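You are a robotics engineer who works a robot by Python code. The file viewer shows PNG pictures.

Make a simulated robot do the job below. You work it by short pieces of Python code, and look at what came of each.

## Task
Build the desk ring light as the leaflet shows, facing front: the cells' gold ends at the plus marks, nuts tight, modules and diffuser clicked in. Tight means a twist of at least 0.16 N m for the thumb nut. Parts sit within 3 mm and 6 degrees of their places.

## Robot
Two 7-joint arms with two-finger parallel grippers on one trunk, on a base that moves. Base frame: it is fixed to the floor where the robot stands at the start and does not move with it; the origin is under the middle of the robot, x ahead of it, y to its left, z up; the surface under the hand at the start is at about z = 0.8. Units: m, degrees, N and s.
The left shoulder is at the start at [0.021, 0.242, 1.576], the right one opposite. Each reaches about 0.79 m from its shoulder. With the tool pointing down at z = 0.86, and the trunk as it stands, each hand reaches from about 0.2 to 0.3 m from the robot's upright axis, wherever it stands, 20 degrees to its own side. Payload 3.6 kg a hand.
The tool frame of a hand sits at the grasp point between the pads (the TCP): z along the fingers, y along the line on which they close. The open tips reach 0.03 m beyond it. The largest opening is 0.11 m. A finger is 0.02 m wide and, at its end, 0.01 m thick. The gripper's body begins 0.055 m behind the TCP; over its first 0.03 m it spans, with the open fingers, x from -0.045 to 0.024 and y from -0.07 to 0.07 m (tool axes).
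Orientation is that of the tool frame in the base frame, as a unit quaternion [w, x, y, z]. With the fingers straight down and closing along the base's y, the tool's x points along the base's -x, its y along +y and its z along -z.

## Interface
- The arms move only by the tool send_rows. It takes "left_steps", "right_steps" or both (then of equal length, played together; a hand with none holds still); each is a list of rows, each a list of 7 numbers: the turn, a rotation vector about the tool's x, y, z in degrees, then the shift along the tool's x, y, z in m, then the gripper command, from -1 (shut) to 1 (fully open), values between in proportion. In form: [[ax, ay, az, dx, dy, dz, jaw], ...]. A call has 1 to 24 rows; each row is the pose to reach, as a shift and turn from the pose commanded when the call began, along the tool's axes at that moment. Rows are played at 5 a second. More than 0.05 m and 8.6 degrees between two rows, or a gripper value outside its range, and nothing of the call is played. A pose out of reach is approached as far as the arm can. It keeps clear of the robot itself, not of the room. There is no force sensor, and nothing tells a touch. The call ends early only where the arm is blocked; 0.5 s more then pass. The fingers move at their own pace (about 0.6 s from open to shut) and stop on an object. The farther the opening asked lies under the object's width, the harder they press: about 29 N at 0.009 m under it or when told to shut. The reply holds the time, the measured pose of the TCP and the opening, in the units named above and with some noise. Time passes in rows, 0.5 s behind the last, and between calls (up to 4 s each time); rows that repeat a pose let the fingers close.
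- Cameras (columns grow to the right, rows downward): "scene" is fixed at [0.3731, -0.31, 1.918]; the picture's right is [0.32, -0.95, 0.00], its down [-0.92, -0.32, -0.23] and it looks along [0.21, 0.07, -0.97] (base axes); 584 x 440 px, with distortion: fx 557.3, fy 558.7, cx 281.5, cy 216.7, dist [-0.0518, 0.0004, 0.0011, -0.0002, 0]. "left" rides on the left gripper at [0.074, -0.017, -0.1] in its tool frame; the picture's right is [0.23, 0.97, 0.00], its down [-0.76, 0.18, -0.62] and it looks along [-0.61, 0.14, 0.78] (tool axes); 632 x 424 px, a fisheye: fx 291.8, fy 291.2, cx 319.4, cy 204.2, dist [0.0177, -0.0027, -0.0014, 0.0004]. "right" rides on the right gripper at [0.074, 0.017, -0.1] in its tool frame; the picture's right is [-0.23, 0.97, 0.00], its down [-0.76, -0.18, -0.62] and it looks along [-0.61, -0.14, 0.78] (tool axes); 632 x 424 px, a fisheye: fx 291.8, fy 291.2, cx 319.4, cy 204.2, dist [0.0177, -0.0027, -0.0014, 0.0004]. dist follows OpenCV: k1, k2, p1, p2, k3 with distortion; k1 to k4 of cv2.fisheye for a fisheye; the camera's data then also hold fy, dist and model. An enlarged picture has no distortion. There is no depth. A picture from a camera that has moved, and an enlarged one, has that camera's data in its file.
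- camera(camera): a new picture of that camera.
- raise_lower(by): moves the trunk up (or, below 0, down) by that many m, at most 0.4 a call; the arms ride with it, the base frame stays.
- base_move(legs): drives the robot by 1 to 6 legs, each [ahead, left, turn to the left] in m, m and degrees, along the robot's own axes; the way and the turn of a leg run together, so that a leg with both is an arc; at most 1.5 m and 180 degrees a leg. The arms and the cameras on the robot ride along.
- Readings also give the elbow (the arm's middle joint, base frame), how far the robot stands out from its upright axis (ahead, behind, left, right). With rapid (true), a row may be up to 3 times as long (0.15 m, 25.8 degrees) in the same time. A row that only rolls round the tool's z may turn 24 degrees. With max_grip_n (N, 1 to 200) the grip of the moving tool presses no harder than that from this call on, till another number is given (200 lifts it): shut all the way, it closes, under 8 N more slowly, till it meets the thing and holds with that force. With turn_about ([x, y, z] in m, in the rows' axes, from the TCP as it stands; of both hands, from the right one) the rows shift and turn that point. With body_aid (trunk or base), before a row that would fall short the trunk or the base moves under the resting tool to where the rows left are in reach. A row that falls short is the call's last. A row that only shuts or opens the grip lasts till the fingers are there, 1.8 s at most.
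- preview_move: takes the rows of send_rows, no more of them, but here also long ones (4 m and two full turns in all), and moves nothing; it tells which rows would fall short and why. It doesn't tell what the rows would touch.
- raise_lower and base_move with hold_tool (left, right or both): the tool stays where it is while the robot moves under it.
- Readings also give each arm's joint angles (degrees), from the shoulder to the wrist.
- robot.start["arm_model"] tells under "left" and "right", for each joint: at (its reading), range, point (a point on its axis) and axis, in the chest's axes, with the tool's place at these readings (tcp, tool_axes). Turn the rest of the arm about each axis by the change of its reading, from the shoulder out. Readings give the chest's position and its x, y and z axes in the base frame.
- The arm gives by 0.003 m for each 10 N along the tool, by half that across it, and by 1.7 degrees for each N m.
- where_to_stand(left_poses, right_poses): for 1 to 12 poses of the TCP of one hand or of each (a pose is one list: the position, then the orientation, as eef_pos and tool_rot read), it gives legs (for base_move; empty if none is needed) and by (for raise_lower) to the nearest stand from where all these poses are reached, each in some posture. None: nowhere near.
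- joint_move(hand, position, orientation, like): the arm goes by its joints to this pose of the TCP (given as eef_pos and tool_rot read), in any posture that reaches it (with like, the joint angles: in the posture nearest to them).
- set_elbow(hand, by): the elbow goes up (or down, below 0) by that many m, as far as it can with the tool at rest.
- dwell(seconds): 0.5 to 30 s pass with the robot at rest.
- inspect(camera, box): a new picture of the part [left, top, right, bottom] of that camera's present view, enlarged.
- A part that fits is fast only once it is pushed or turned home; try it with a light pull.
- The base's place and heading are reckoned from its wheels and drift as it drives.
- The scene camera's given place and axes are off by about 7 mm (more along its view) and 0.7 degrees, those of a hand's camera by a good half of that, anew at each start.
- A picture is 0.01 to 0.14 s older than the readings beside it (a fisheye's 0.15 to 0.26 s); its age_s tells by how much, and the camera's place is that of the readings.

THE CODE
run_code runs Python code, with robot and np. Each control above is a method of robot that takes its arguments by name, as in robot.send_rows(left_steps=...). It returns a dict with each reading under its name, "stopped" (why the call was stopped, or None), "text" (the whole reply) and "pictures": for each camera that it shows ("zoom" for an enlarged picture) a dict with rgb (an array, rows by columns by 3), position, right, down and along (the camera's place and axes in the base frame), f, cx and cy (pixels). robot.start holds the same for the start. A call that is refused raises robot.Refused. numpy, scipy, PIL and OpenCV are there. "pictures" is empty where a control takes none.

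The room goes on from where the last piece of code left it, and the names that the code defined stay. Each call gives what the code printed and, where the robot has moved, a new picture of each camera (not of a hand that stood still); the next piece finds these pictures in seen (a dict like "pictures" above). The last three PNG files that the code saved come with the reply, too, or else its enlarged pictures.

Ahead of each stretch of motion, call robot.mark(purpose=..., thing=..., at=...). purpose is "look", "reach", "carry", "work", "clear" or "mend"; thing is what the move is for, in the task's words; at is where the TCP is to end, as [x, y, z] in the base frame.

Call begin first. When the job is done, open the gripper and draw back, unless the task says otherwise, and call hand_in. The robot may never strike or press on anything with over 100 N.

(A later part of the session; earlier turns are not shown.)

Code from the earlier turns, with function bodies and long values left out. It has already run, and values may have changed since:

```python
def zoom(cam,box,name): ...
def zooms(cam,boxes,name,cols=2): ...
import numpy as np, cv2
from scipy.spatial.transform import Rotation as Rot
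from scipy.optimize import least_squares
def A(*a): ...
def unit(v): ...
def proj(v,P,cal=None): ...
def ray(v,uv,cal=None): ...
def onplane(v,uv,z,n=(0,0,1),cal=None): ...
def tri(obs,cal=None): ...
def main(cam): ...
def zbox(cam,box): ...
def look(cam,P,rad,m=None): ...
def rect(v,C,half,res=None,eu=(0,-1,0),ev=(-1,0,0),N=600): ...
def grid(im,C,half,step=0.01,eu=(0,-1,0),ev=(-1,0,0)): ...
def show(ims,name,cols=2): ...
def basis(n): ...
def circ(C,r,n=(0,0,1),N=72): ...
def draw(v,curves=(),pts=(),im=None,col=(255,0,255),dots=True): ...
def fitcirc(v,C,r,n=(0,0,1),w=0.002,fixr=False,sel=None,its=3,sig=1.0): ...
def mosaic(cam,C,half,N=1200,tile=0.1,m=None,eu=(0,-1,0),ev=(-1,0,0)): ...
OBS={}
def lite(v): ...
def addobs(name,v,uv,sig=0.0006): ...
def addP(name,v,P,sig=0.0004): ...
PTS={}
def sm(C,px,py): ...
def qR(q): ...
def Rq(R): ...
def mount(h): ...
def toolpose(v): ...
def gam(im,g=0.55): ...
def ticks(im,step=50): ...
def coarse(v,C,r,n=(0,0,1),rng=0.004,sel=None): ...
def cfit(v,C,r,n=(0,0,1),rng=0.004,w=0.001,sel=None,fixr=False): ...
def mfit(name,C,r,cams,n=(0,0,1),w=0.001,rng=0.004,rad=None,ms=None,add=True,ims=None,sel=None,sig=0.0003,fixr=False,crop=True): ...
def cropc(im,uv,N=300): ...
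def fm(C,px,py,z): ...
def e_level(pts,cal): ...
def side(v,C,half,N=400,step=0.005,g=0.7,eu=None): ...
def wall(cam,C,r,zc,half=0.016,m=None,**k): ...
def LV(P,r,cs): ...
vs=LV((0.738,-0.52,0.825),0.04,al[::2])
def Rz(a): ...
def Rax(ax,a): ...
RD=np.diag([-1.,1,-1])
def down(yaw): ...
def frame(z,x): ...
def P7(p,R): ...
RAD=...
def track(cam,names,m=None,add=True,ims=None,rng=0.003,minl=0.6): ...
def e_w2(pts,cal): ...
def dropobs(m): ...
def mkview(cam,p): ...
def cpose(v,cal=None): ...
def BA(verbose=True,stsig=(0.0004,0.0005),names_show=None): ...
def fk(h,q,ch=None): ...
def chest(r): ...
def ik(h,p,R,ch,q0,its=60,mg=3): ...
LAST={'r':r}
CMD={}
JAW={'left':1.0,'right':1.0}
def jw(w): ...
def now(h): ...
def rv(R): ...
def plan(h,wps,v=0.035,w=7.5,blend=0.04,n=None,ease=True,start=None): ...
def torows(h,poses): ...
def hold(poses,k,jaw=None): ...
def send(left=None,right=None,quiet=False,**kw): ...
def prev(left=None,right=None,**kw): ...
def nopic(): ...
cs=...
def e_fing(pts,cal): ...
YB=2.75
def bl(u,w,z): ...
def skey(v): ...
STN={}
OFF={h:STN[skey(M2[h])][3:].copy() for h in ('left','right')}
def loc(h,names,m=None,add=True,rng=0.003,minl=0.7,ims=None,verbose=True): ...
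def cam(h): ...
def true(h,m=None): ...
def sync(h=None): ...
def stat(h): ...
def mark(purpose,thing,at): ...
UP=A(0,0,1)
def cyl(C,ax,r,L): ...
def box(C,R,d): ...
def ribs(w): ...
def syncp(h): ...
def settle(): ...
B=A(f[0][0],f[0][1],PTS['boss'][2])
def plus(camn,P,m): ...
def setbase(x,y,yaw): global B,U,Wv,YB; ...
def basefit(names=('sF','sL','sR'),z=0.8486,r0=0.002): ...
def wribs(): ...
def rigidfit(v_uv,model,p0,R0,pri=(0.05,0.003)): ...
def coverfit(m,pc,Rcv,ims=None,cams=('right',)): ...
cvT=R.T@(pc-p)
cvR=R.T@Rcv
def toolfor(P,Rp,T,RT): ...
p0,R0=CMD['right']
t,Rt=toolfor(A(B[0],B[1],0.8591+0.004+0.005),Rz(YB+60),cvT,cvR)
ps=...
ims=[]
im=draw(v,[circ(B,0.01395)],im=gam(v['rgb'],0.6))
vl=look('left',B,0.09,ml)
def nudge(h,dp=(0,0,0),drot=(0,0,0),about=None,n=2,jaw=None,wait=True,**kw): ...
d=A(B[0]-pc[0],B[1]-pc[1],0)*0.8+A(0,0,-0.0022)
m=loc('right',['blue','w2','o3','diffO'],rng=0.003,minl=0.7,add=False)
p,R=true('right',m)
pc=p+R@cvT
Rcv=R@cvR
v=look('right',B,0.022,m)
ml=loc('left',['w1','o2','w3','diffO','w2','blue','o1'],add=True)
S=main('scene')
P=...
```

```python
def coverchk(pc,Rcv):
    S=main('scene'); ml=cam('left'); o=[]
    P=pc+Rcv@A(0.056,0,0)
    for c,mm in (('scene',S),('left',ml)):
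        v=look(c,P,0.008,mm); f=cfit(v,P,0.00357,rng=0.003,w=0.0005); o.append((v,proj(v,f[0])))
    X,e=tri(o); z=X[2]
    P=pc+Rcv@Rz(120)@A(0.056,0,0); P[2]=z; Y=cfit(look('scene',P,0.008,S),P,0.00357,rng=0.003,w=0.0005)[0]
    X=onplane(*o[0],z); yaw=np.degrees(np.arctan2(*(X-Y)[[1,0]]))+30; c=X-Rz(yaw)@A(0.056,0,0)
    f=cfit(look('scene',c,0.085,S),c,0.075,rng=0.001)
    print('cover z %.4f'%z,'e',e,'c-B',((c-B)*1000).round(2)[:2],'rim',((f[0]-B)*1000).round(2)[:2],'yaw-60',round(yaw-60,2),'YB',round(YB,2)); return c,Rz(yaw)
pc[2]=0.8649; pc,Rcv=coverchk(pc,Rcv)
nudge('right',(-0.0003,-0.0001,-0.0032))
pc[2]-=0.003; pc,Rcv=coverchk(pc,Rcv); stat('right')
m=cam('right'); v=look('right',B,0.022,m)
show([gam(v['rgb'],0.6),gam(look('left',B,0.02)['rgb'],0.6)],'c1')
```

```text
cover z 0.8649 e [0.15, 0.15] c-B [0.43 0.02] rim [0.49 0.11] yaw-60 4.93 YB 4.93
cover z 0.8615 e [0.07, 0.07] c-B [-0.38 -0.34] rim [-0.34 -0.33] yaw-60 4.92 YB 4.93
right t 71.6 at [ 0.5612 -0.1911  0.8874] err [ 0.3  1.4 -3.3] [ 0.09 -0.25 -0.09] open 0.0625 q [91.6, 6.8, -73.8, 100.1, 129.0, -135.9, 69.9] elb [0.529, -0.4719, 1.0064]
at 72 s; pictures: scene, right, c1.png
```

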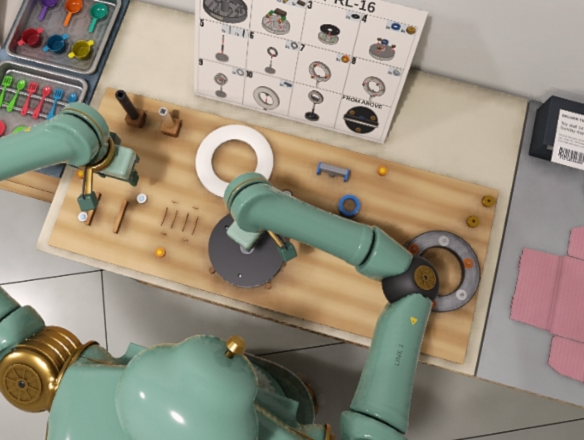

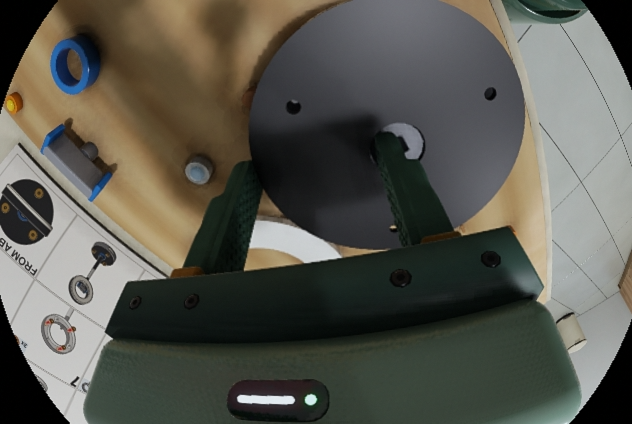

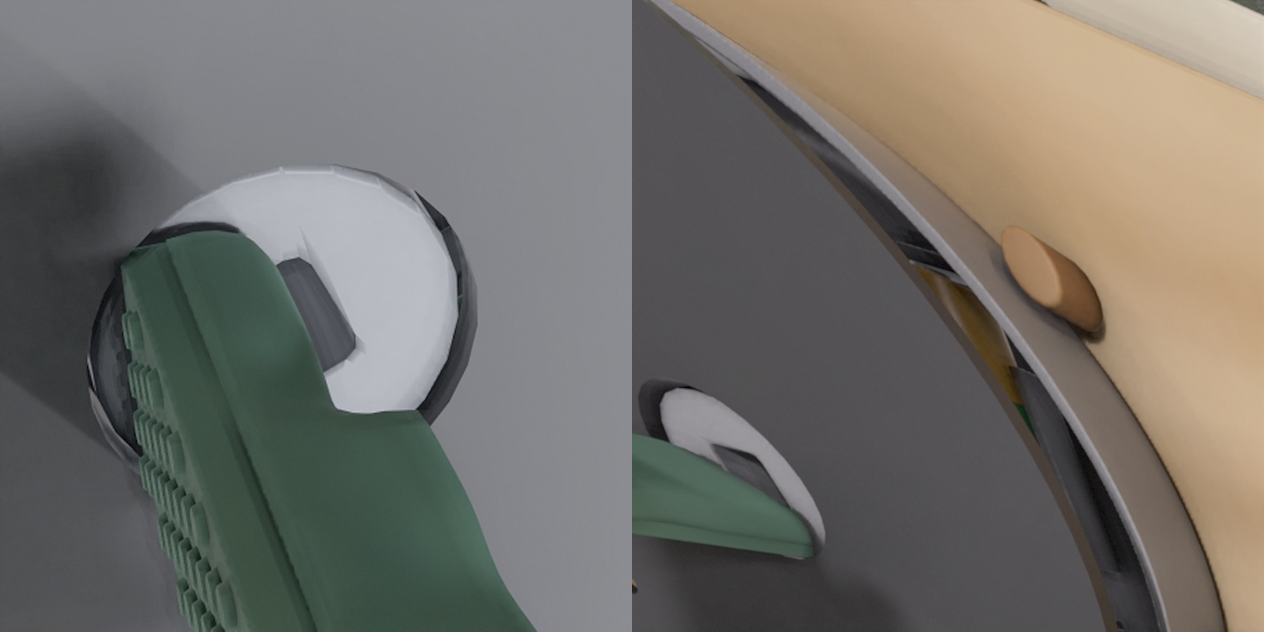

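```python
p0,R0=CMD['right']
mark('clear','cover',true('right')[0]+UP*0.02)
ps=hold([(p0,R0,jw(0.073))],2)
send(right=ps,quiet=True); settle()
m=cam('right'); v=look('right',B-UP*0.015,0.08,m)
show([gam(v['rgb'],0.6),gam(look('left',B-UP*0.015,0.08)['rgb'],0.6)],'c1')
```

```text
at 73 s; pictures: scene, right, c1.png
```

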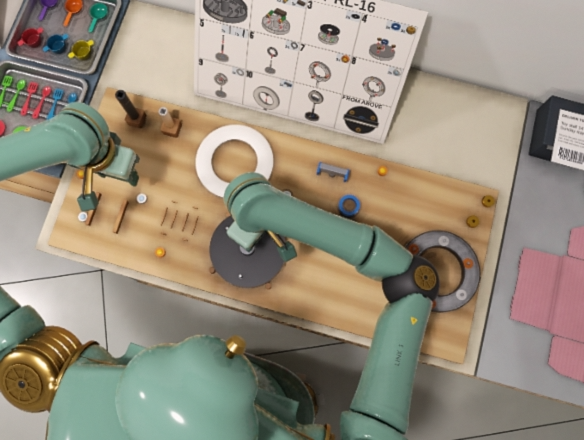

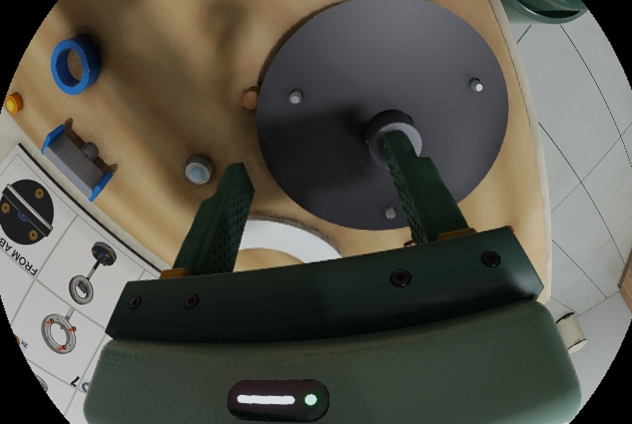

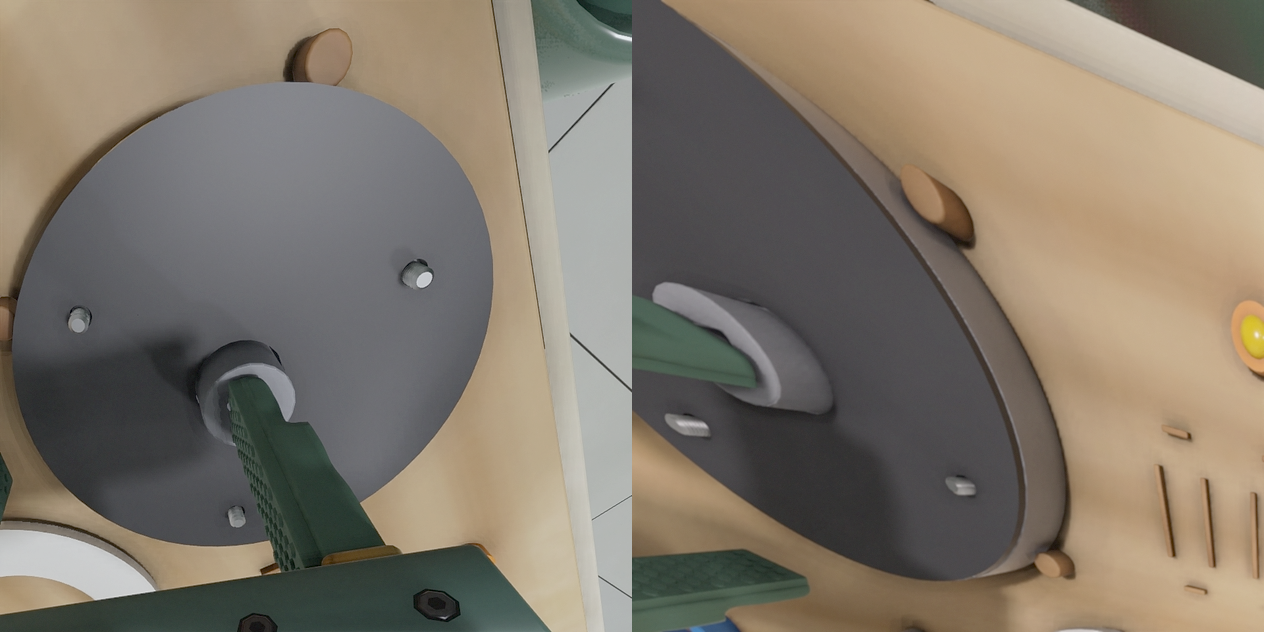

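```python
for n in ('cv','cvA','cvB','cvC'): PTS.pop(n,None); OBS.pop(n,None)
OFF['right']=A(-0.0003,-0.0008,0.0005); STN.pop(skey(main('right')),None)
CMD['right']=(true('right')[0],true('right')[1]); p0=CMD['right'][0]
bc=PTS['blue'].copy(); gb=A(bc[0],bc[1],0.8141+0.004+0.03)
mark('reach','collar',gb)
ps=plan('right',[(p0+UP*0.02,None,None,0.6),(A(gb[0],gb[1],0.915),down(88),jw(0.052)),(gb+UP*0.015,down(90),None,0.6)],v=0.035,blend=0.02)
send(right=ps,quiet=True); settle()
m=loc('right',['blue','o3','w2','pa','pb','pf','nut2','nut3','diffO'],rng=0.004,minl=0.6); stat('right')
basefit()
P=A(B[0],B[1],0.8428)
print('cover',cfit(look('scene',P,0.085),P,0.075,rng=0.001))
show([gam(look('scene',P,0.085)['rgb'],0.7),wall('left',B,0.075,0.83,0.02,m=cam('left'),g=0.5)],'c1')
```

```text
loc right off [-1.4 -1.6  0.6] [ 0.    0.   -0.01] blue 0.07 o3 0.07
right t 76.3 at [ 0.6693 -0.3397  0.8639] err [-0.2  0.8  0.8] [-0.05  0.41 -0.1 ] open 0.0526 q [83.9, 23.7, -62.4, 89.8, 122.2, -137.8, 20.5] elb [0.5002, -0.5609, 0.9766]
base [ 0.5195 -0.1776  4.9327] 3 0.02
cover (array([ 0.5191, -0.1778,  0.8428]), np.float64(0.07491796334264379), np.float64(0.9083333333333333), 0.14283550484779506)
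at 76 s; pictures: scene, right, c1.png
```

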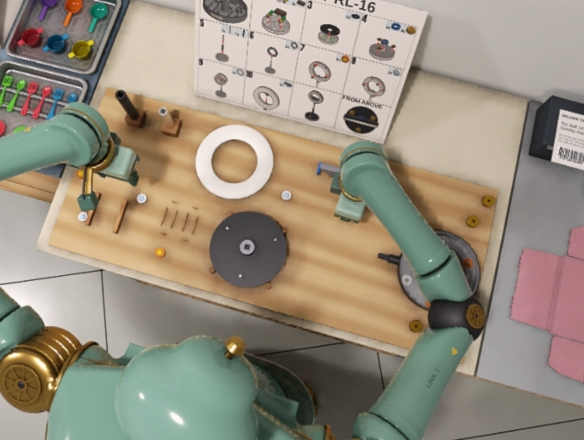

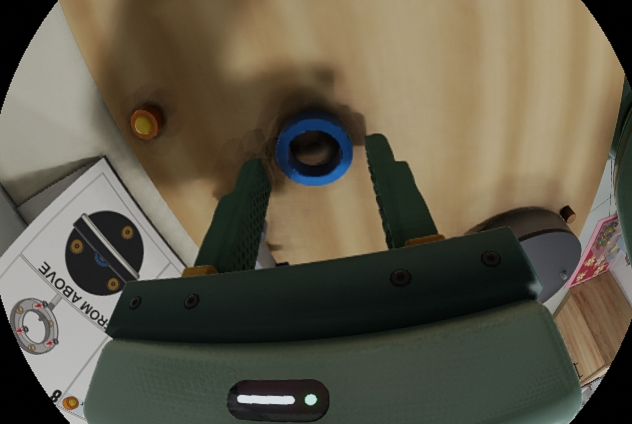

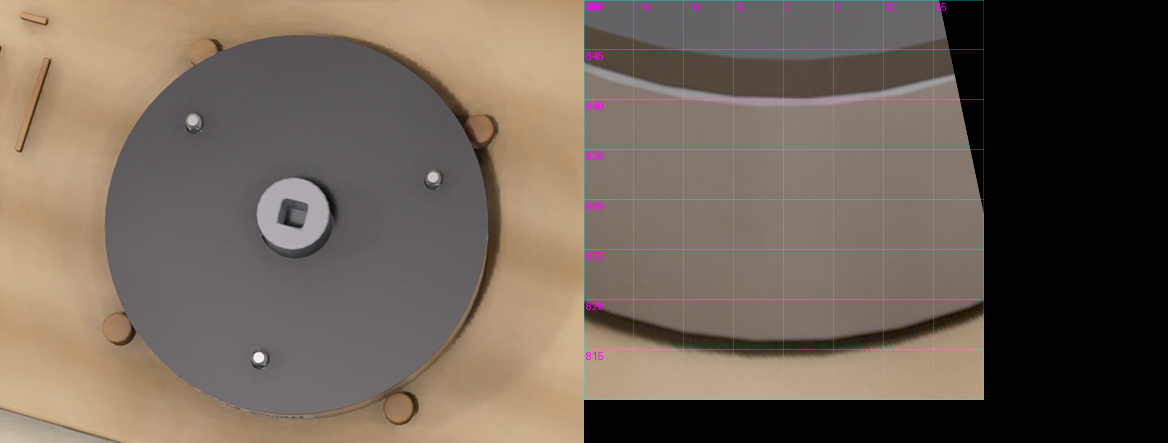

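```python
def aim(h,target,R=None,gain=0.7):
    """shift of the command that takes the true TCP to target; the small error seen now is only partly trusted"""
    e=true(h)[0]-CMD[h][0]; CMD[h]=(CMD[h][0]+gain*e,CMD[h][1])
aim('right',gb)
ps=plan('right',[(gb,None,None)],n=3); ps=hold(ps,1,jw(0.033)); ps=hold(ps,2)
send(right=ps,quiet=True)
m=cam('right'); p,R=true('right',m)
def held(h,T,r_,n_tool=(0,0,1),m=None,rng=0.002,ims=None,w=0.0007):
    """centre of a circle of known radius on the held part, in the tool frame"""
    m=m or cam(h); p,R=true(h,m); n=R@A(n_tool); P=p+R@A(T); v=look(h,P,r_*1.1+0.005,m); f=cfit(v,P,r_,n=n,rng=rng,w=w)
    o=cpose(v)[0]; X=o+(f[0]-o)*r_/f[1]
    if ims is not None: ims.append(cropc(draw(v,[circ(f[0],f[1],n,N=36)]),proj(v,circ(f[0],f[1]*1.3+0.002,n))))
    print('held: in plane',(R.T@(f[0]-p)*1000).round(2),'r %.2f inl %.2f'%(f[1]*1000,f[2]),'by radius',(R.T@(X-p)*1000).round(2))
    return R.T@(f[0]-p),R.T@(X-p)
print(LAST['r']['right_opening'],p)
ims=[]; bT,bT2=held('right',(0,0,p[2]-0.8268),0.021,ims=ims,m=m); held('right',bT,0.0145,ims=ims,m=m)
assert 0.038<LAST['r']['right_opening']<0.043
Rt=down(150); t=A(B[0],B[1],0.8591+0.013+0.004)-Rt@bT; p0=CMD['right'][0]
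mark('carry','collar',t-UP*0.02)
ps=plan('right',[(A(p0[0],p0[1],0.88),None,None,0.7),(A(p0[0]-0.02,p0[1]+0.02,0.92),down(100),None),(A(t[0],t[1],0.925),Rt,None),(t,None,None,0.4)],v=0.03,w=7,blend=0.012)
prev(right=ps); send(right=ps,quiet=True); settle(); stat('right')
m=cam('right'); v=look('right',B,0.03,m)
show(ims+[draw(v,[circ(B,0.01395)],im=gam(v['rgb'],0.6))],'c1',3)
```

```text
0.0407 [ 0.6694 -0.341   0.849 ]
held: in plane [-0.65 -0.03 22.18] r 21.11 inl 0.72 by radius [-0.24  0.08 21.51]
held: in plane [-0.73 -0.04 22.18] r 14.62 inl 0.98 by radius [-0.11  0.12 21.18]
15 rows: every row is in reach
right t 82.0 at [ 0.5185 -0.179   0.8988] err [-1.5 -1.1  0.5] [-0.13  0.38  0.22] open 0.0407 q [92.6, 5.0, -74.7, 105.2, 132.4, -136.0, -2.0] elb [0.5263, -0.4566, 1.0101]
at 82 s; pictures: scene, right, c1.png
```

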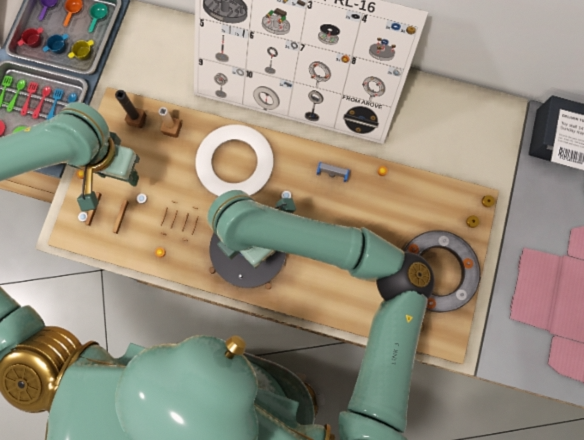

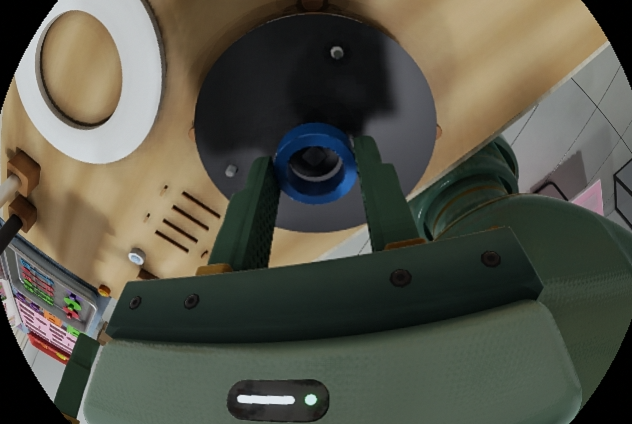

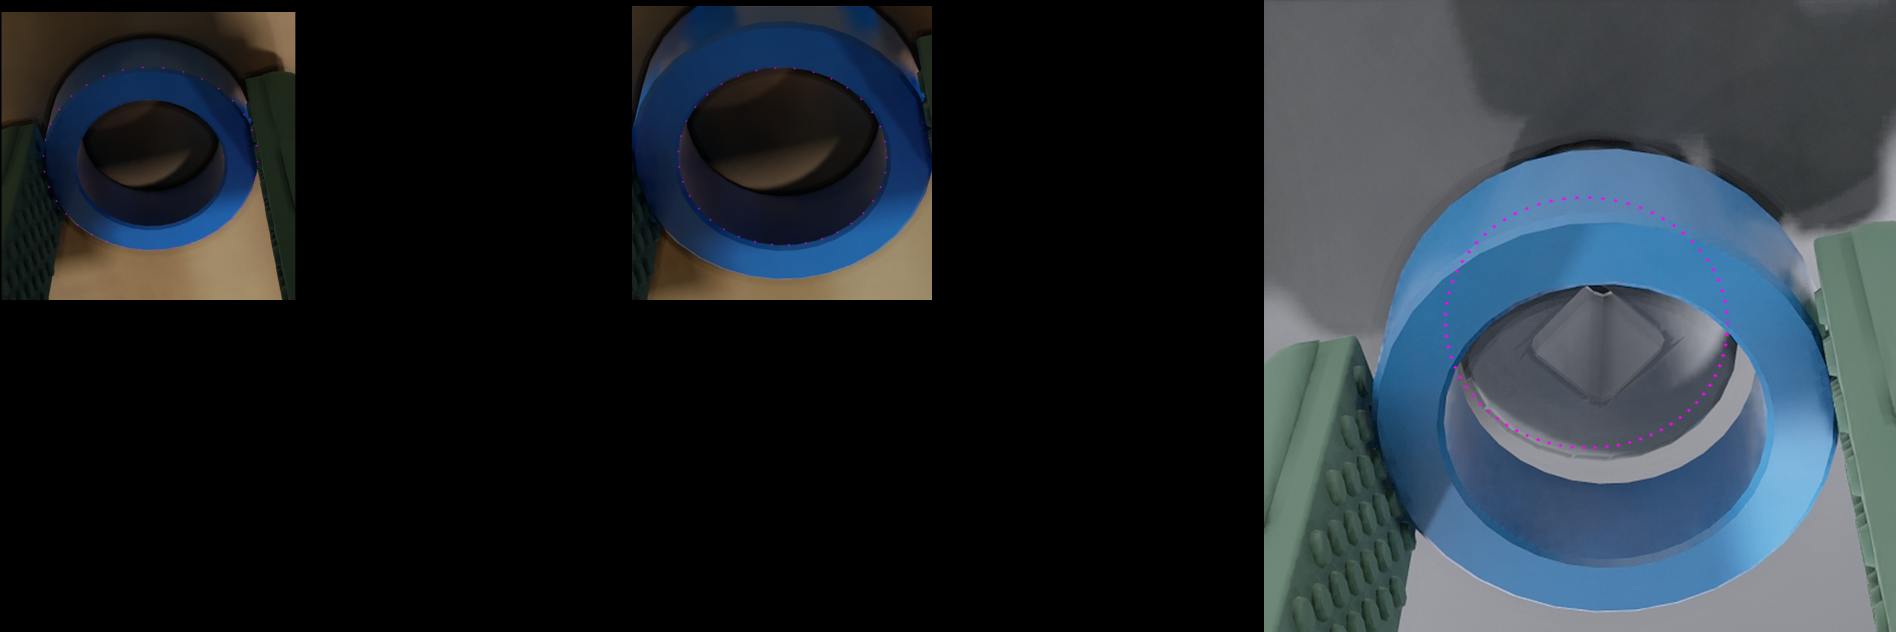

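```python
def setstuds():
    for n,a in (('sF',180),('sL',60),('sR',-60)):
        PTS[n]=bl(0.056*np.cos(np.radians(a)),0.056*np.sin(np.radians(a)),ZS); RAD[n]=0.002
ZS=0.8486; setstuds(); ims=[]
m=loc('right',['sL','sR','diffO','w1','o2'],rng=0.003,minl=0.6,ims=ims,add=False); stat('right')
p,R=true('right',m); bT,bT2=held('right',bT,0.0146,m=m)
v=look('right',B,0.03,m)
f=fitcirc(v,B,0.01395,w=0.001,fixr=True,sel=lambda E:(E@R[:,0])<-0.2); print('boss',f)
print('collar - B',((p+R@bT-B)*1000).round(2),((p+R@bT2-B)*1000).round(2))
show(ims+[cropc(draw(v,[circ(B,0.01395)],im=gam(v['rgb'],0.6)),proj(v,circ(B,0.02)))],'c1',6)
```

```text
loc right off [ 0.5 -1.8 -0.1] [ 0.   -0.02  0.09] sL 0.32 diffO 0.28 w1 0.09 o2 0.09
right t 82.0 at [ 0.5204 -0.1792  0.898 ] err [ 0.3 -1.3 -0.3] [-0.13  0.36  0.31] open 0.0407 q [92.6, 5.0, -74.7, 105.2, 132.4, -136.0, -2.0] elb [0.5263, -0.4566, 1.0101]
held: in plane [-0.71  0.05 22.18] r 14.63 inl 0.87 by radius [-0.57  0.09 21.96]
boss (array([ 0.5198, -0.1779,  0.8591]), 0.01395, np.float64(0.7924528301886793), 0.05651223799602116)
collar - B [ 0.12 -1.42 16.74] [ 0.22 -1.52 16.96]
at 82 s; pictures: c1.png
```

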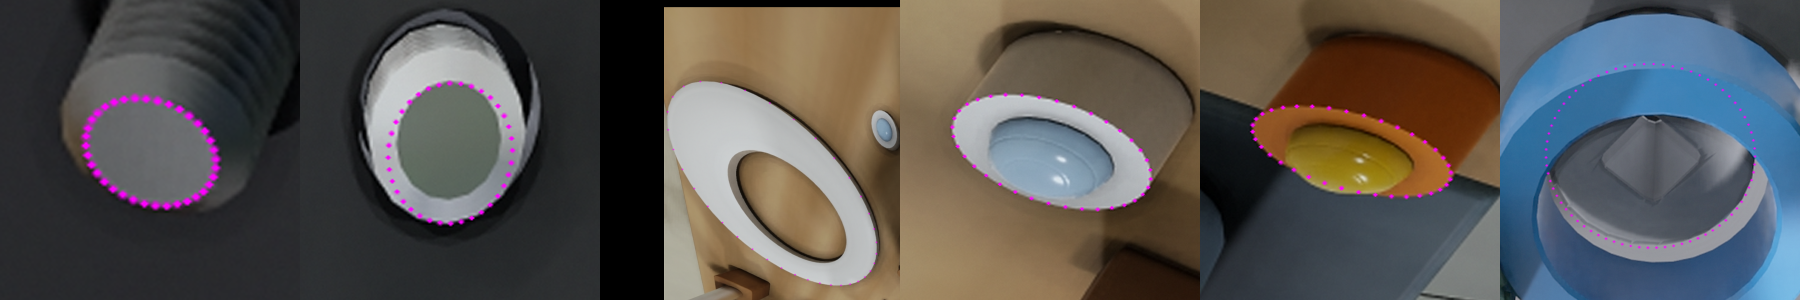

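```python
z0=true('right')[0][2]; p0,R0=CMD['right']
ps=plan('right',[(p0+A(0.0002,0.001,-0.002),None,None)],n=1); ps+=plan('right',[(p0+A(0.0002,0.001,-0.008),None,None)],n=2,start=ps[-1][:2])
send(right=ps,quiet=True); settle()
m=loc('right',['sL','diffO','w1','o2'],rng=0.003,minl=0.6,add=False); stat('right')
p,R=true('right',m); b2,_=held('right',bT,0.0146,m=m); print('went down',z0-p[2])
assert z0-p[2]>0.0065 and np.linalg.norm(b2-bT)<0.0004
ztop=p[2]-bT[2]; print(ztop)
nudge('right',(0,0,0.8565-ztop-0.0005),n=3)
m=loc('right',['sL','diffO','w1','o2'],rng=0.003,minl=0.6,add=False); stat('right')
p,R=true('right',m); b2,_=held('right',bT,0.0146,m=m); print(p+R@b2)
show([gam(look('right',B,0.03,m)['rgb'],0.6),gam(look('left',B,0.03)['rgb'],0.6)],'c1')
```

```text
loc right off [-0.4 -1.5 -1.2] [-0.05 -0.03  0.16] sL 0.18 diffO 0.50 w1 0.08 o2 0.26
right t 83.3 at [ 0.5207 -0.1784  0.8925] err [ 0.5 -1.5  2.2] [0.08 0.32 0.29] open 0.0407 q [91.7, 4.9, -74.8, 105.2, 131.2, -135.8, -2.5] elb [0.5261, -0.4591, 1.0047]
held: in plane [-0.63  0.23 22.18] r 14.64 inl 0.85 by radius [-0.44  0.28 21.87]
went down 0.005547633599514823
Traceback (most recent call last):
  File "code72", line 7, in <module>
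    assert z0-p[2]>0.0065 and np.linalg.norm(b2-bT)<0.0004
           ^^^^^^^^^^^^^^^^^^^^^^^^^^^^^^^^^^^^^^^^^^^^^^^
AssertionError
at 83 s; pictures: scene, right, 764_zoom.png, 765_zoom.png, 767_zoom.png
```

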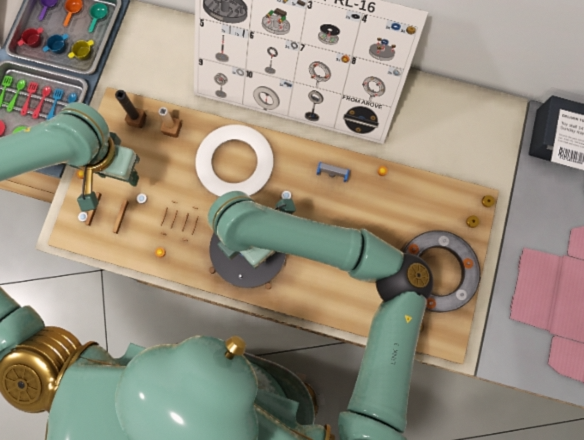

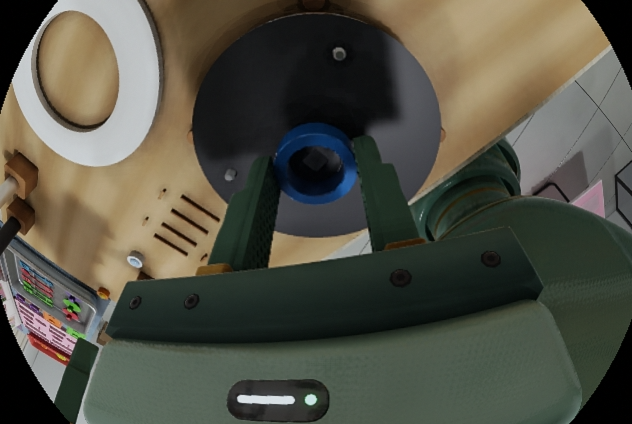

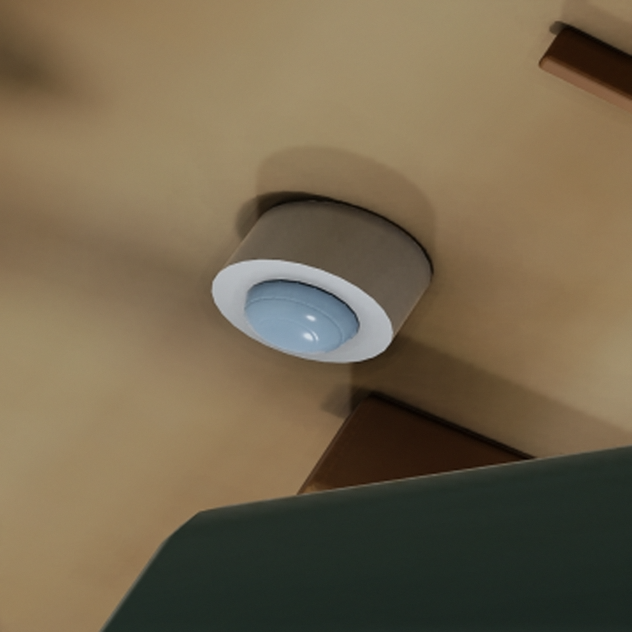

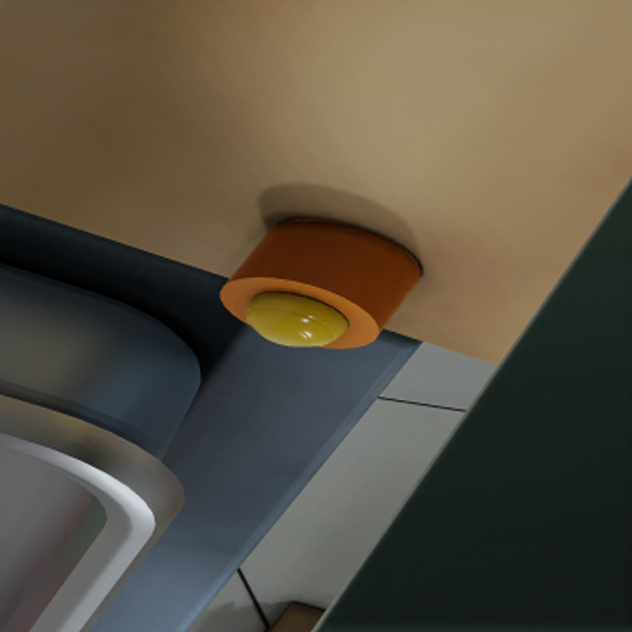

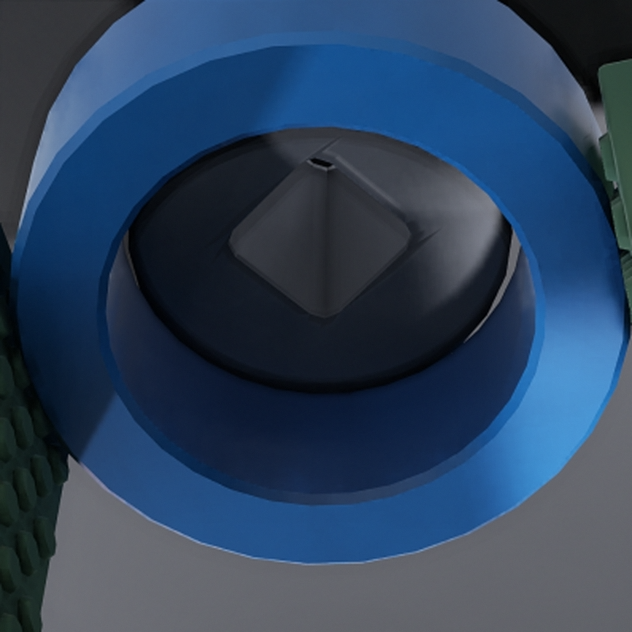

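```python
ml=cam('left'); P=p+R@b2
vl=look('left',P,0.025,ml); f=cfit(vl,P,0.021,rng=0.003,w=0.0007); print('left',f,P)
f2=cfit(vl,P,0.0146,rng=0.003,w=0.0007); print(f2)
v=look('right',B,0.02,m)
i1=grid(gam(rect(v,B,0.018,N=600),0.5),B,0.018,0.002)
print(LAST['r']['right_eef_pos'],toolpose(m)[0])
show([i1,draw(vl,[circ(P,0.021),circ(P-UP*0.013,0.021),circ(B,0.01395)],im=gam(vl['rgb'],0.6))],'c1')
```

```text
left (array([ 0.5226, -0.1809,  0.8703]), np.float64(0.020746919301905906), np.float64(0.4666666666666667), 0.278785807669492) [ 0.52   -0.1783  0.8703]
(array([ 0.5179, -0.1765,  0.8703]), np.float64(0.014577614317437234), np.float64(0.525), 0.26461961219955676)
[0.5214, -0.1782, 0.8923] [ 0.5211 -0.177   0.8937]
at 83 s; pictures: c1.png
```

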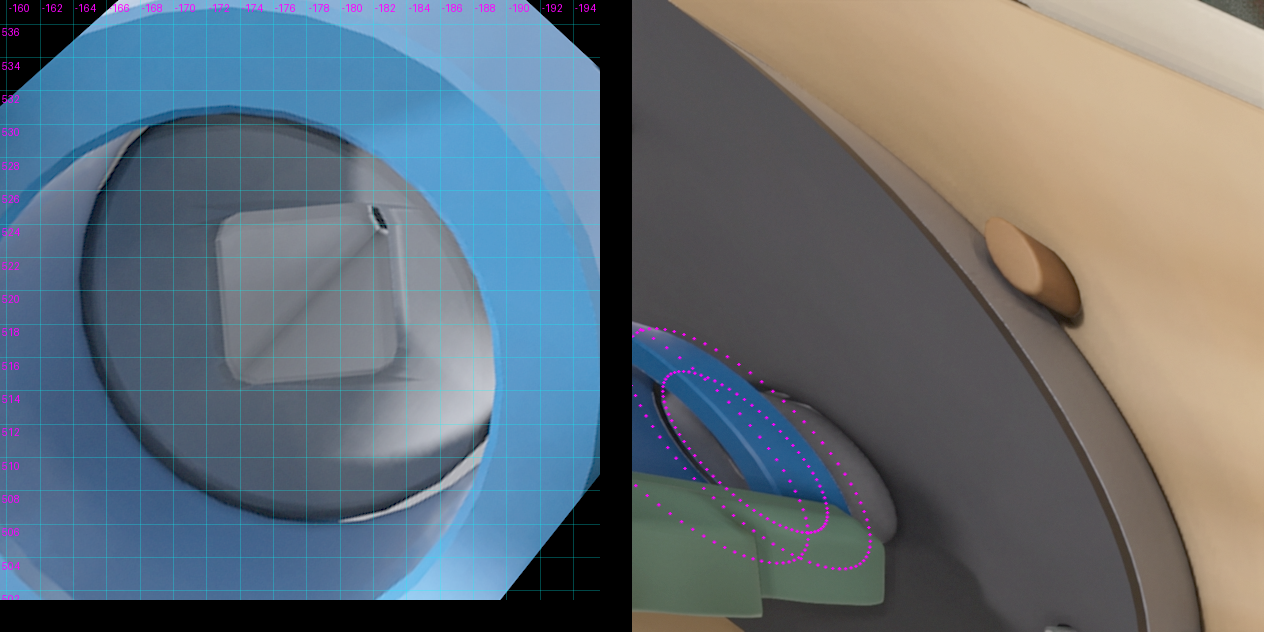

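```python
lib9=r'''
NRM={}; SEL={}; RSIG={}
def loc(h,names,m=None,add=False,rng=0.003,minl=0.6,ims=None,verbose=True,rot=0.0008):
    """true place of the hand from known circles (centres and radii)"""
    m=m or main(h); k=skey(m); STN[k]=np.zeros(6); vs={}
    for n in names:
        try: vs[n]=look(h,PTS[n],RAD[n]*1.1+0.006,m)
        except Exception as e: pass
    for it in range(2):
        ob=[]
        for n,v in vs.items():
            nn=A(NRM.get(n,(0,0,1)))
            try: f=cfit(v,PTS[n],RAD[n],n=nn,rng=rng if it==0 else 0,w=min(0.001,max(0.0004,RAD[n]*0.15)),sel=SEL.get(n))
            except Exception as e: continue
            if it and ims is not None: ims.append(cropc(draw(v,[circ(f[0],f[1],nn,N=36)]),proj(v,circ(f[0],f[1]*1.2+0.002,nn))))
            if f[2]>minl and abs(f[1]-RAD[n])<0.0002+0.025*RAD[n]: ob.append((n,v,proj(v,f[0]),f[1]/abs((f[0]-cpose(v)[0])@nn),nn))
        if not ob: print('no landmarks'); return m
        def res(x):
            STN[k]=x; out=[x[:3]/rot,x[3:]/0.001]
            for n,v,uv,ar,nn in ob:
                o,d=ray(v,uv); q=PTS[n]-o; L=np.linalg.norm(q); out.append((q-d*(q@d))/np.hypot(0.00008,0.0007*L)); out.append([(ar*abs(q@nn)-RAD[n])/RSIG.get(n,0.00005+0.0005*RAD[n]+0.0003*L)])
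            return np.concatenate(out)
        o=least_squares(res,STN[k].copy(),x_scale=1e-3,loss='soft_l1',f_scale=2); e=res(o.x)[6:].reshape(-1,4)
    sd=np.sqrt(np.diag(np.linalg.pinv(o.jac.T@o.jac)))
    if add:
        for n,v,uv,_,_ in ob: addobs(n,v,uv,0.0003)
    if verbose: print('loc',h,'off',(o.x[3:]*1000).round(1),'sd',(sd[3:]*1000).round(2),np.degrees(o.x[:3]).round(2),' '.join('%s %.1f/%.1f'%(b[0],np.linalg.norm(x[:3]),x[3]) for b,x in zip(ob,e)))
    return m
def cam(h):
    m=main(h); STN.setdefault(skey(m),np.zeros(6)); return m
'''
exec(lib9); open('lib9.py','w').write(lib9)
PTS['cov']=A(0.5191,-0.1778,0.8435); RAD['cov']=0.07492
ims=[]
m=loc('right',['cov','sL','sR','diffO','w1','o2'],ims=ims); stat('right')
m=loc('right',['cov','sL','sR'],rot=0.0004); stat('right')
p,R=true('right',m); b2,_=held('right',bT,0.0146,m=m); print(((p+R@b2-B)*1000).round(2))
v=look('right',B,0.02,m)
i1=grid(gam(rect(v,B,0.018,N=600),0.5),B,0.018,0.002)
show(ims,'c2',6); show([i1],'c1')
```

```text
loc right off [-0.5 -1.2 -0.3] sd [0.2  0.16 0.21] [-0.15  0.01  0.11] cov 1.1/-1.6 sR 2.3/-0.2 diffO 0.9/-0.2 w1 1.0/0.0 o2 1.2/0.1
right t 83.3 at [ 0.5206 -0.1782  0.8933] err [ 0.4 -1.3  3. ] [-0.02  0.36  0.24] open 0.0407 q [91.7, 4.9, -74.8, 105.2, 131.2, -135.8, -2.5] elb [0.5261, -0.4591, 1.0047]
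loc right off [-0.3 -1.8 -0. ] sd [0.16 0.13 0.25] [-0.    0.    0.01] cov 1.7/0.1 sR 1.4/-0.1
right t 83.3 at [ 0.5208 -0.1787  0.8936] err [ 0.5 -1.8  3.4] [0.13 0.35 0.13] open 0.0407 q [91.7, 4.9, -74.8, 105.2, 131.2, -135.8, -2.5] elb [0.5261, -0.4591, 1.0047]
held: in plane [-0.73 -0.04 22.18] r 14.66 inl 0.85 by radius [-0.42  0.04 21.67]
[ 0.53 -0.73 12.36]
at 83 s; pictures: c2.png, c1.png
```

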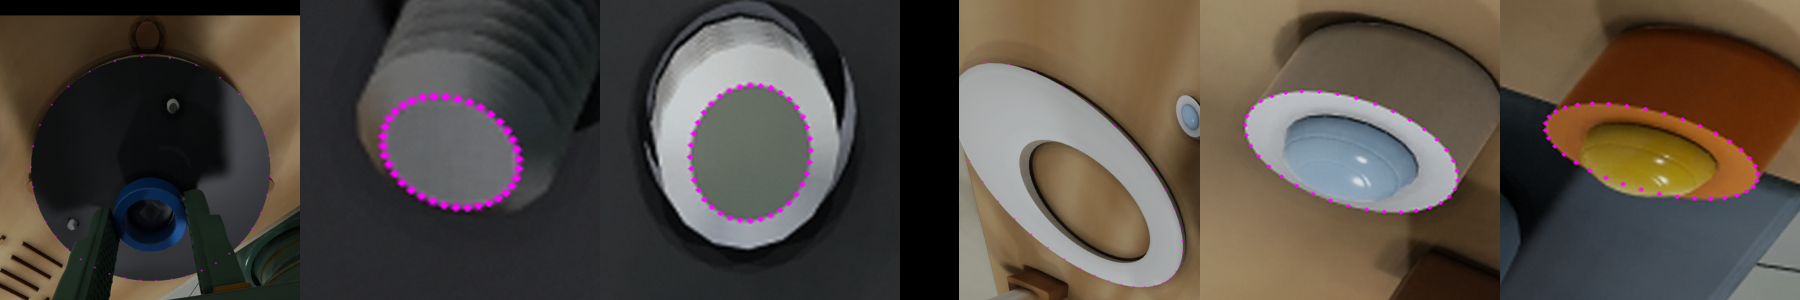

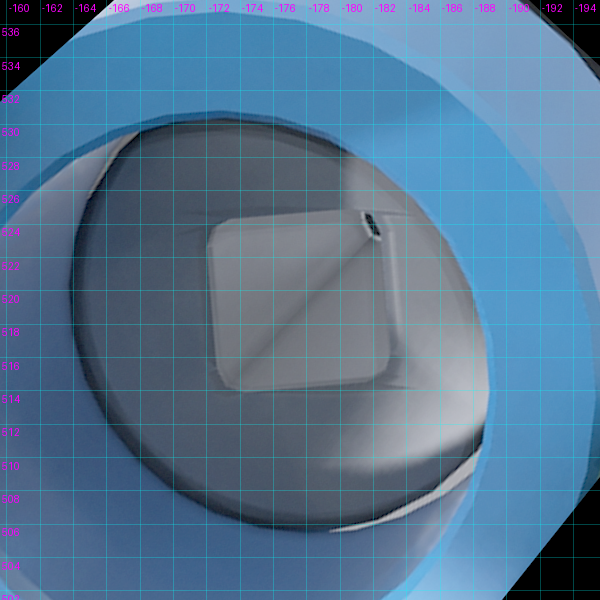

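```python
mark('mend','collar',true('right')[0]-UP*0.004)
z0=true('right')[0][2]; p0,R0=CMD['right']; j=JAW['right']; d=A(-0.0007,0.0008,0)
ps=[(p0+UP*0.0038,R0,j),(p0+UP*0.0038+d,R0,j),(p0+UP*0.002+d,R0,j),(p0+d,R0,j)]
send(right=ps,quiet=True); settle()
m=loc('right',['cov','sL','sR','diffO','w1'],rot=0.002); stat('right')
p,R=true('right',m); b2,_=held('right',bT,0.0146,m=m); print(((p+R@b2-B)*1000).round(2),'went down',z0-p[2])
v=look('right',B,0.02,m)
show([grid(gam(rect(v,B,0.018,N=600),0.5),B,0.018,0.002)],'c1')
```

```text
loc right off [ 1.5 -1.1  0.8] sd [0.29 0.2  0.22] [-0.22  0.06  0.01] cov 2.5/-2.0 sL 3.5/-0.1 sR 1.0/-0.2 diffO 1.1/-0.2 w1 0.4/-0.1
right t 84.9 at [ 0.5193 -0.177   0.8907] err [-0.3 -0.9  0.4] [-0.23  0.31  0.31] open 0.0407 q [91.6, 4.7, -75.2, 105.2, 130.9, -135.5, -2.3] elb [0.526, -0.4545, 1.005]
held: in plane [-0.52  0.36 22.18] r 14.63 inl 0.88 by radius [-0.35  0.4  21.91]
[-0.97  0.42  9.41] went down 0.002948526959429154
at 85 s; pictures: scene, c1.png
```

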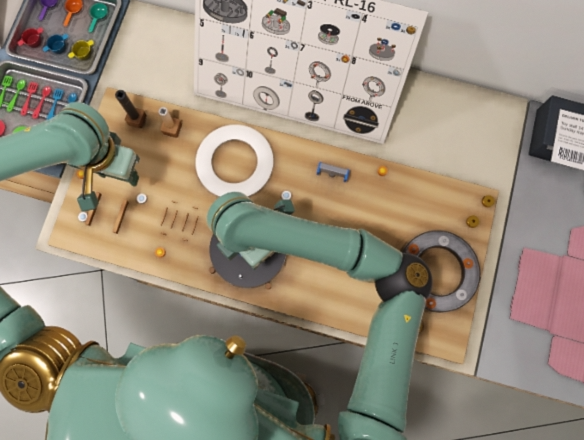

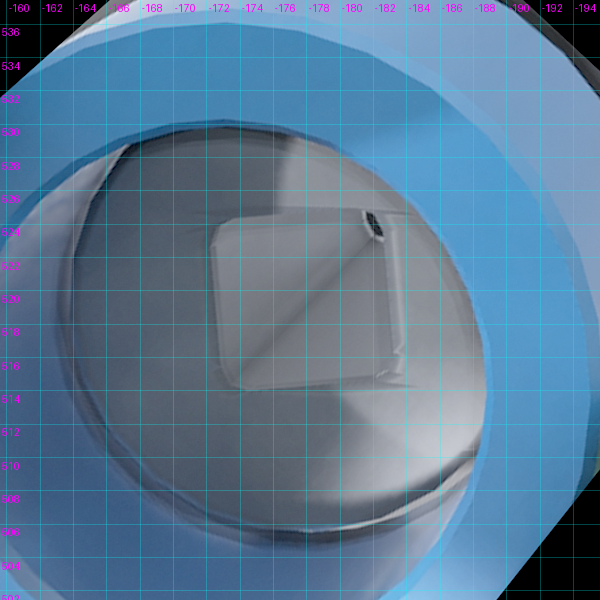

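```python
mark('carry','collar',true('right')[0]-UP*0.012)
nudge('right',(0.0004,-0.0002,-0.0125),n=3)
m=loc('right',['cov','sL','sR','diffO','w1'],rot=0.002); stat('right')
p,R=true('right',m); b2,_=held('right',bT,0.0146,m=m); print(p+R@b2)
assert (p+R@b2)[2]<0.858
p0,R0=CMD['right']
mark('clear','collar',p+UP*0.04)
send(right=hold([(p0,R0,jw(0.052))],1),quiet=True)
n1=PTS['nut1']; gn=A(n1[0],n1[1],0.8141+0.004+0.03)
mark('reach','thumb nut',gn)
ps=plan('right',[(p0+UP*0.025,None,None,0.6),(A(p0[0],p0[1]-0.02,0.925),down(155),None),(A(gn[0],gn[1],0.915),down(226),jw(0.036)),(gn+UP*0.015,down(230),None,0.6)],v=0.035,blend=0.02)
prev(right=ps); send(right=ps,quiet=True); settle()
m=loc('right',['nut1','pa','pb','pc','pd','pe','pf','nut2','nut3'],rot=0.002); stat('right')
basefit()
show([gam(look('scene',B,0.06)['rgb'],0.7),gam(look('left',B,0.03)['rgb'],0.6)],'c1')
```

```text
loc right off [ 0.5 -1.5  0.3] sd [0.27 0.18 0.21] [-0.2   0.1   0.05] cov 2.6/-2.6 sL 3.9/-0.1 sR 1.1/-0.2 diffO 1.4/0.2 w1 0.6/-0.3
right t 86.3 at [ 0.52   -0.177   0.8781] err [ 0.1 -0.7  0.3] [-0.2   0.43  0.32] open 0.0407 q [89.5, 4.8, -75.5, 105.1, 128.5, -135.2, -3.3] elb [0.5267, -0.4571, 0.9932]
held: in plane [-1.62  0.18 22.18] r 14.57 inl 0.54 by radius [-1.78  0.14 22.42]
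[ 0.5183 -0.1765  0.856 ]
16 rows: every row is in reach
loc right off [-0.8 -0.5  1.6] sd [0.33 0.28 0.27] [-0.02 -0.   -0.04] nut1 0.1/0.3 pc 0.5/-0.8 pd 0.6/-0.6 pe 0.1/-0.4
right t 91.2 at [ 0.4814 -0.5326  0.8657] err [ 0.5 -0.5  2.6] [-0.13  0.36  0.07] open 0.0361 q [58.8, 75.4, -43.0, 137.4, 126.4, -122.5, -131.0] elb [0.304, -0.7546, 1.0131]
base [ 0.5194 -0.1775  4.9112] 3 0.02
at 91 s; pictures: scene, right, c1.png
```

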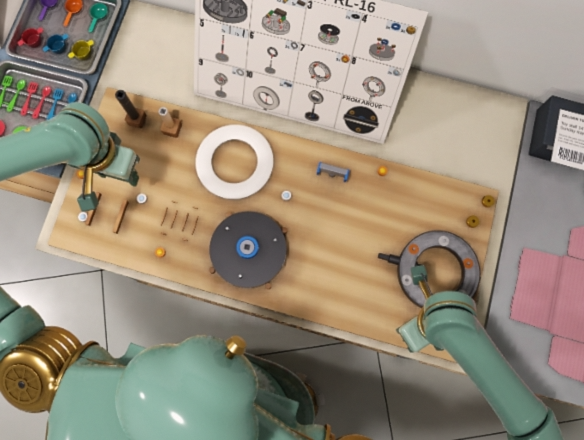

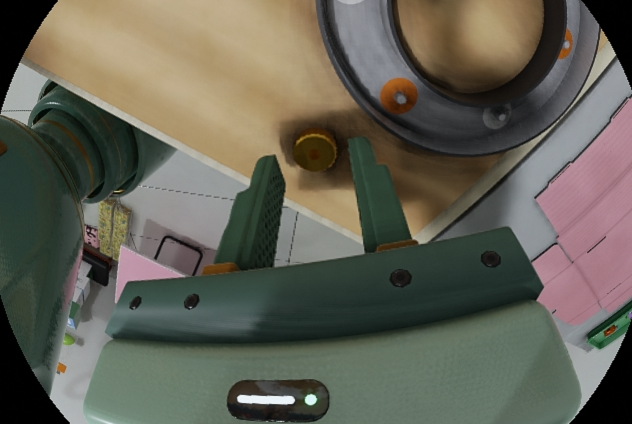

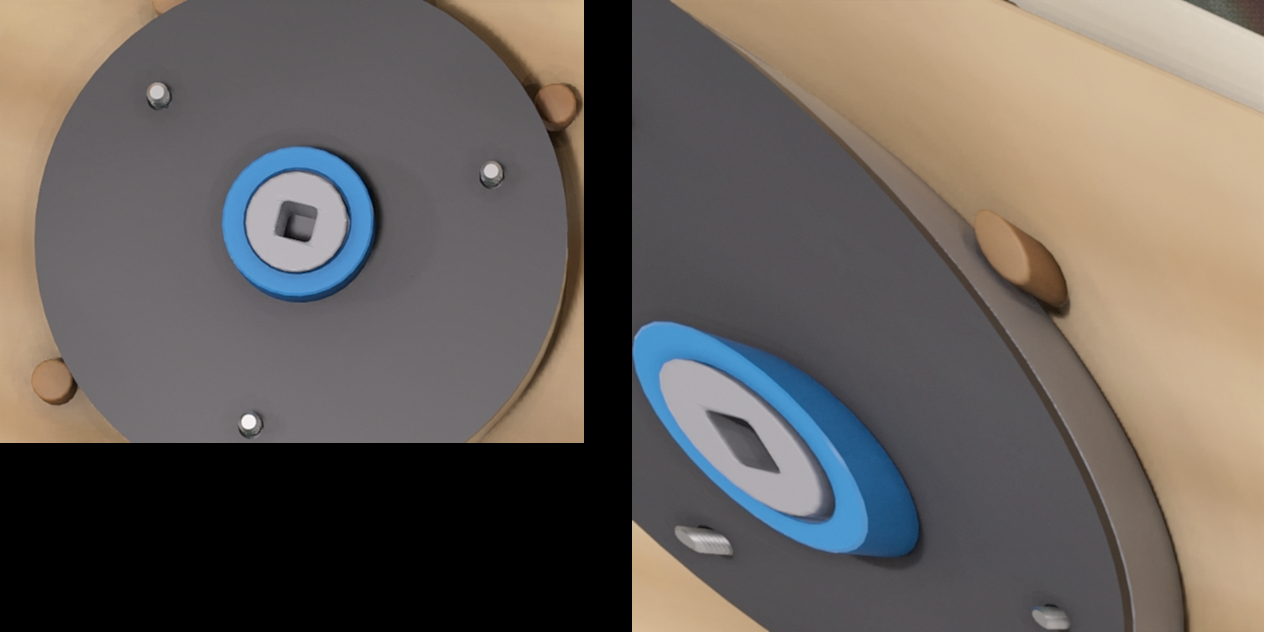

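```python
setstuds()
ml=loc('left',['w1','o2','w3','diffO','w2'],rot=0.002); ms={'scene':main('scene'),'left':ml}; ims=[]
for n in ('sL','sR'): mfit(n,PTS[n],0.002,('scene','left'),ms=ms,ims=ims,rng=0.002,w=0.0004,add=False)
mfit('boss',B,0.0139,('scene','left'),ms=ms,ims=ims,rng=0.002,w=0.0005,add=False)
mfit('collar',B-UP*0.003,0.021,('scene','left'),ms=ms,ims=ims,rng=0.002,w=0.0005,add=False)
mfit('cov',PTS['cov'],0.075,('scene','left'),ms=ms,ims=ims,rng=0.002,w=0.0008,add=False)
show(ims,'c1',5)
m=cam('right'); v=look('right',PTS['nut1'],0.02,m)
show([draw(v,[circ(PTS['nut1'],r_) for r_ in (0.00336,0.011)]+[circ(PTS['nut1']-UP*0.01,0.012)],im=gam(v['rgb'],0.5)),wall('left',PTS['sL'],0.003,0.846,0.006,m=ml,step=0.001)],'c2')
```

```text
loc left off [-0.1 -1.4 -0.2] sd [0.39 0.37 0.26] [-0.    0.03 -0.04] w1 0.1/-0.3 o2 0.1/-0.4 w3 0.3/-0.3 diffO 0.2/-0.3 w2 0.5/-0.1
sL       [ 0.543  -0.127   0.8499] r [1.97 1.98] err [0.08, 0.08] inl [1.0, 0.91]
sR       [ 0.5519 -0.2233  0.8475] r [1.98 2.03] err [0.3, 0.3] inl [1.0, 0.85]
boss     [ 0.5192 -0.1776  0.8594] r [13.91 14.03] err [0.09, 0.09] inl [0.93, 1.0]
collar   [ 0.5198 -0.1776  0.8569] r [20.92 21.02] err [0.1, 0.1] inl [1.0, 0.92]
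cov      [ 0.5191 -0.1775  0.841 ] r [75.03 75.26] err [0.04, 0.04] inl [0.87, 0.48]
at 91 s; pictures: c1.png, c2.png
```

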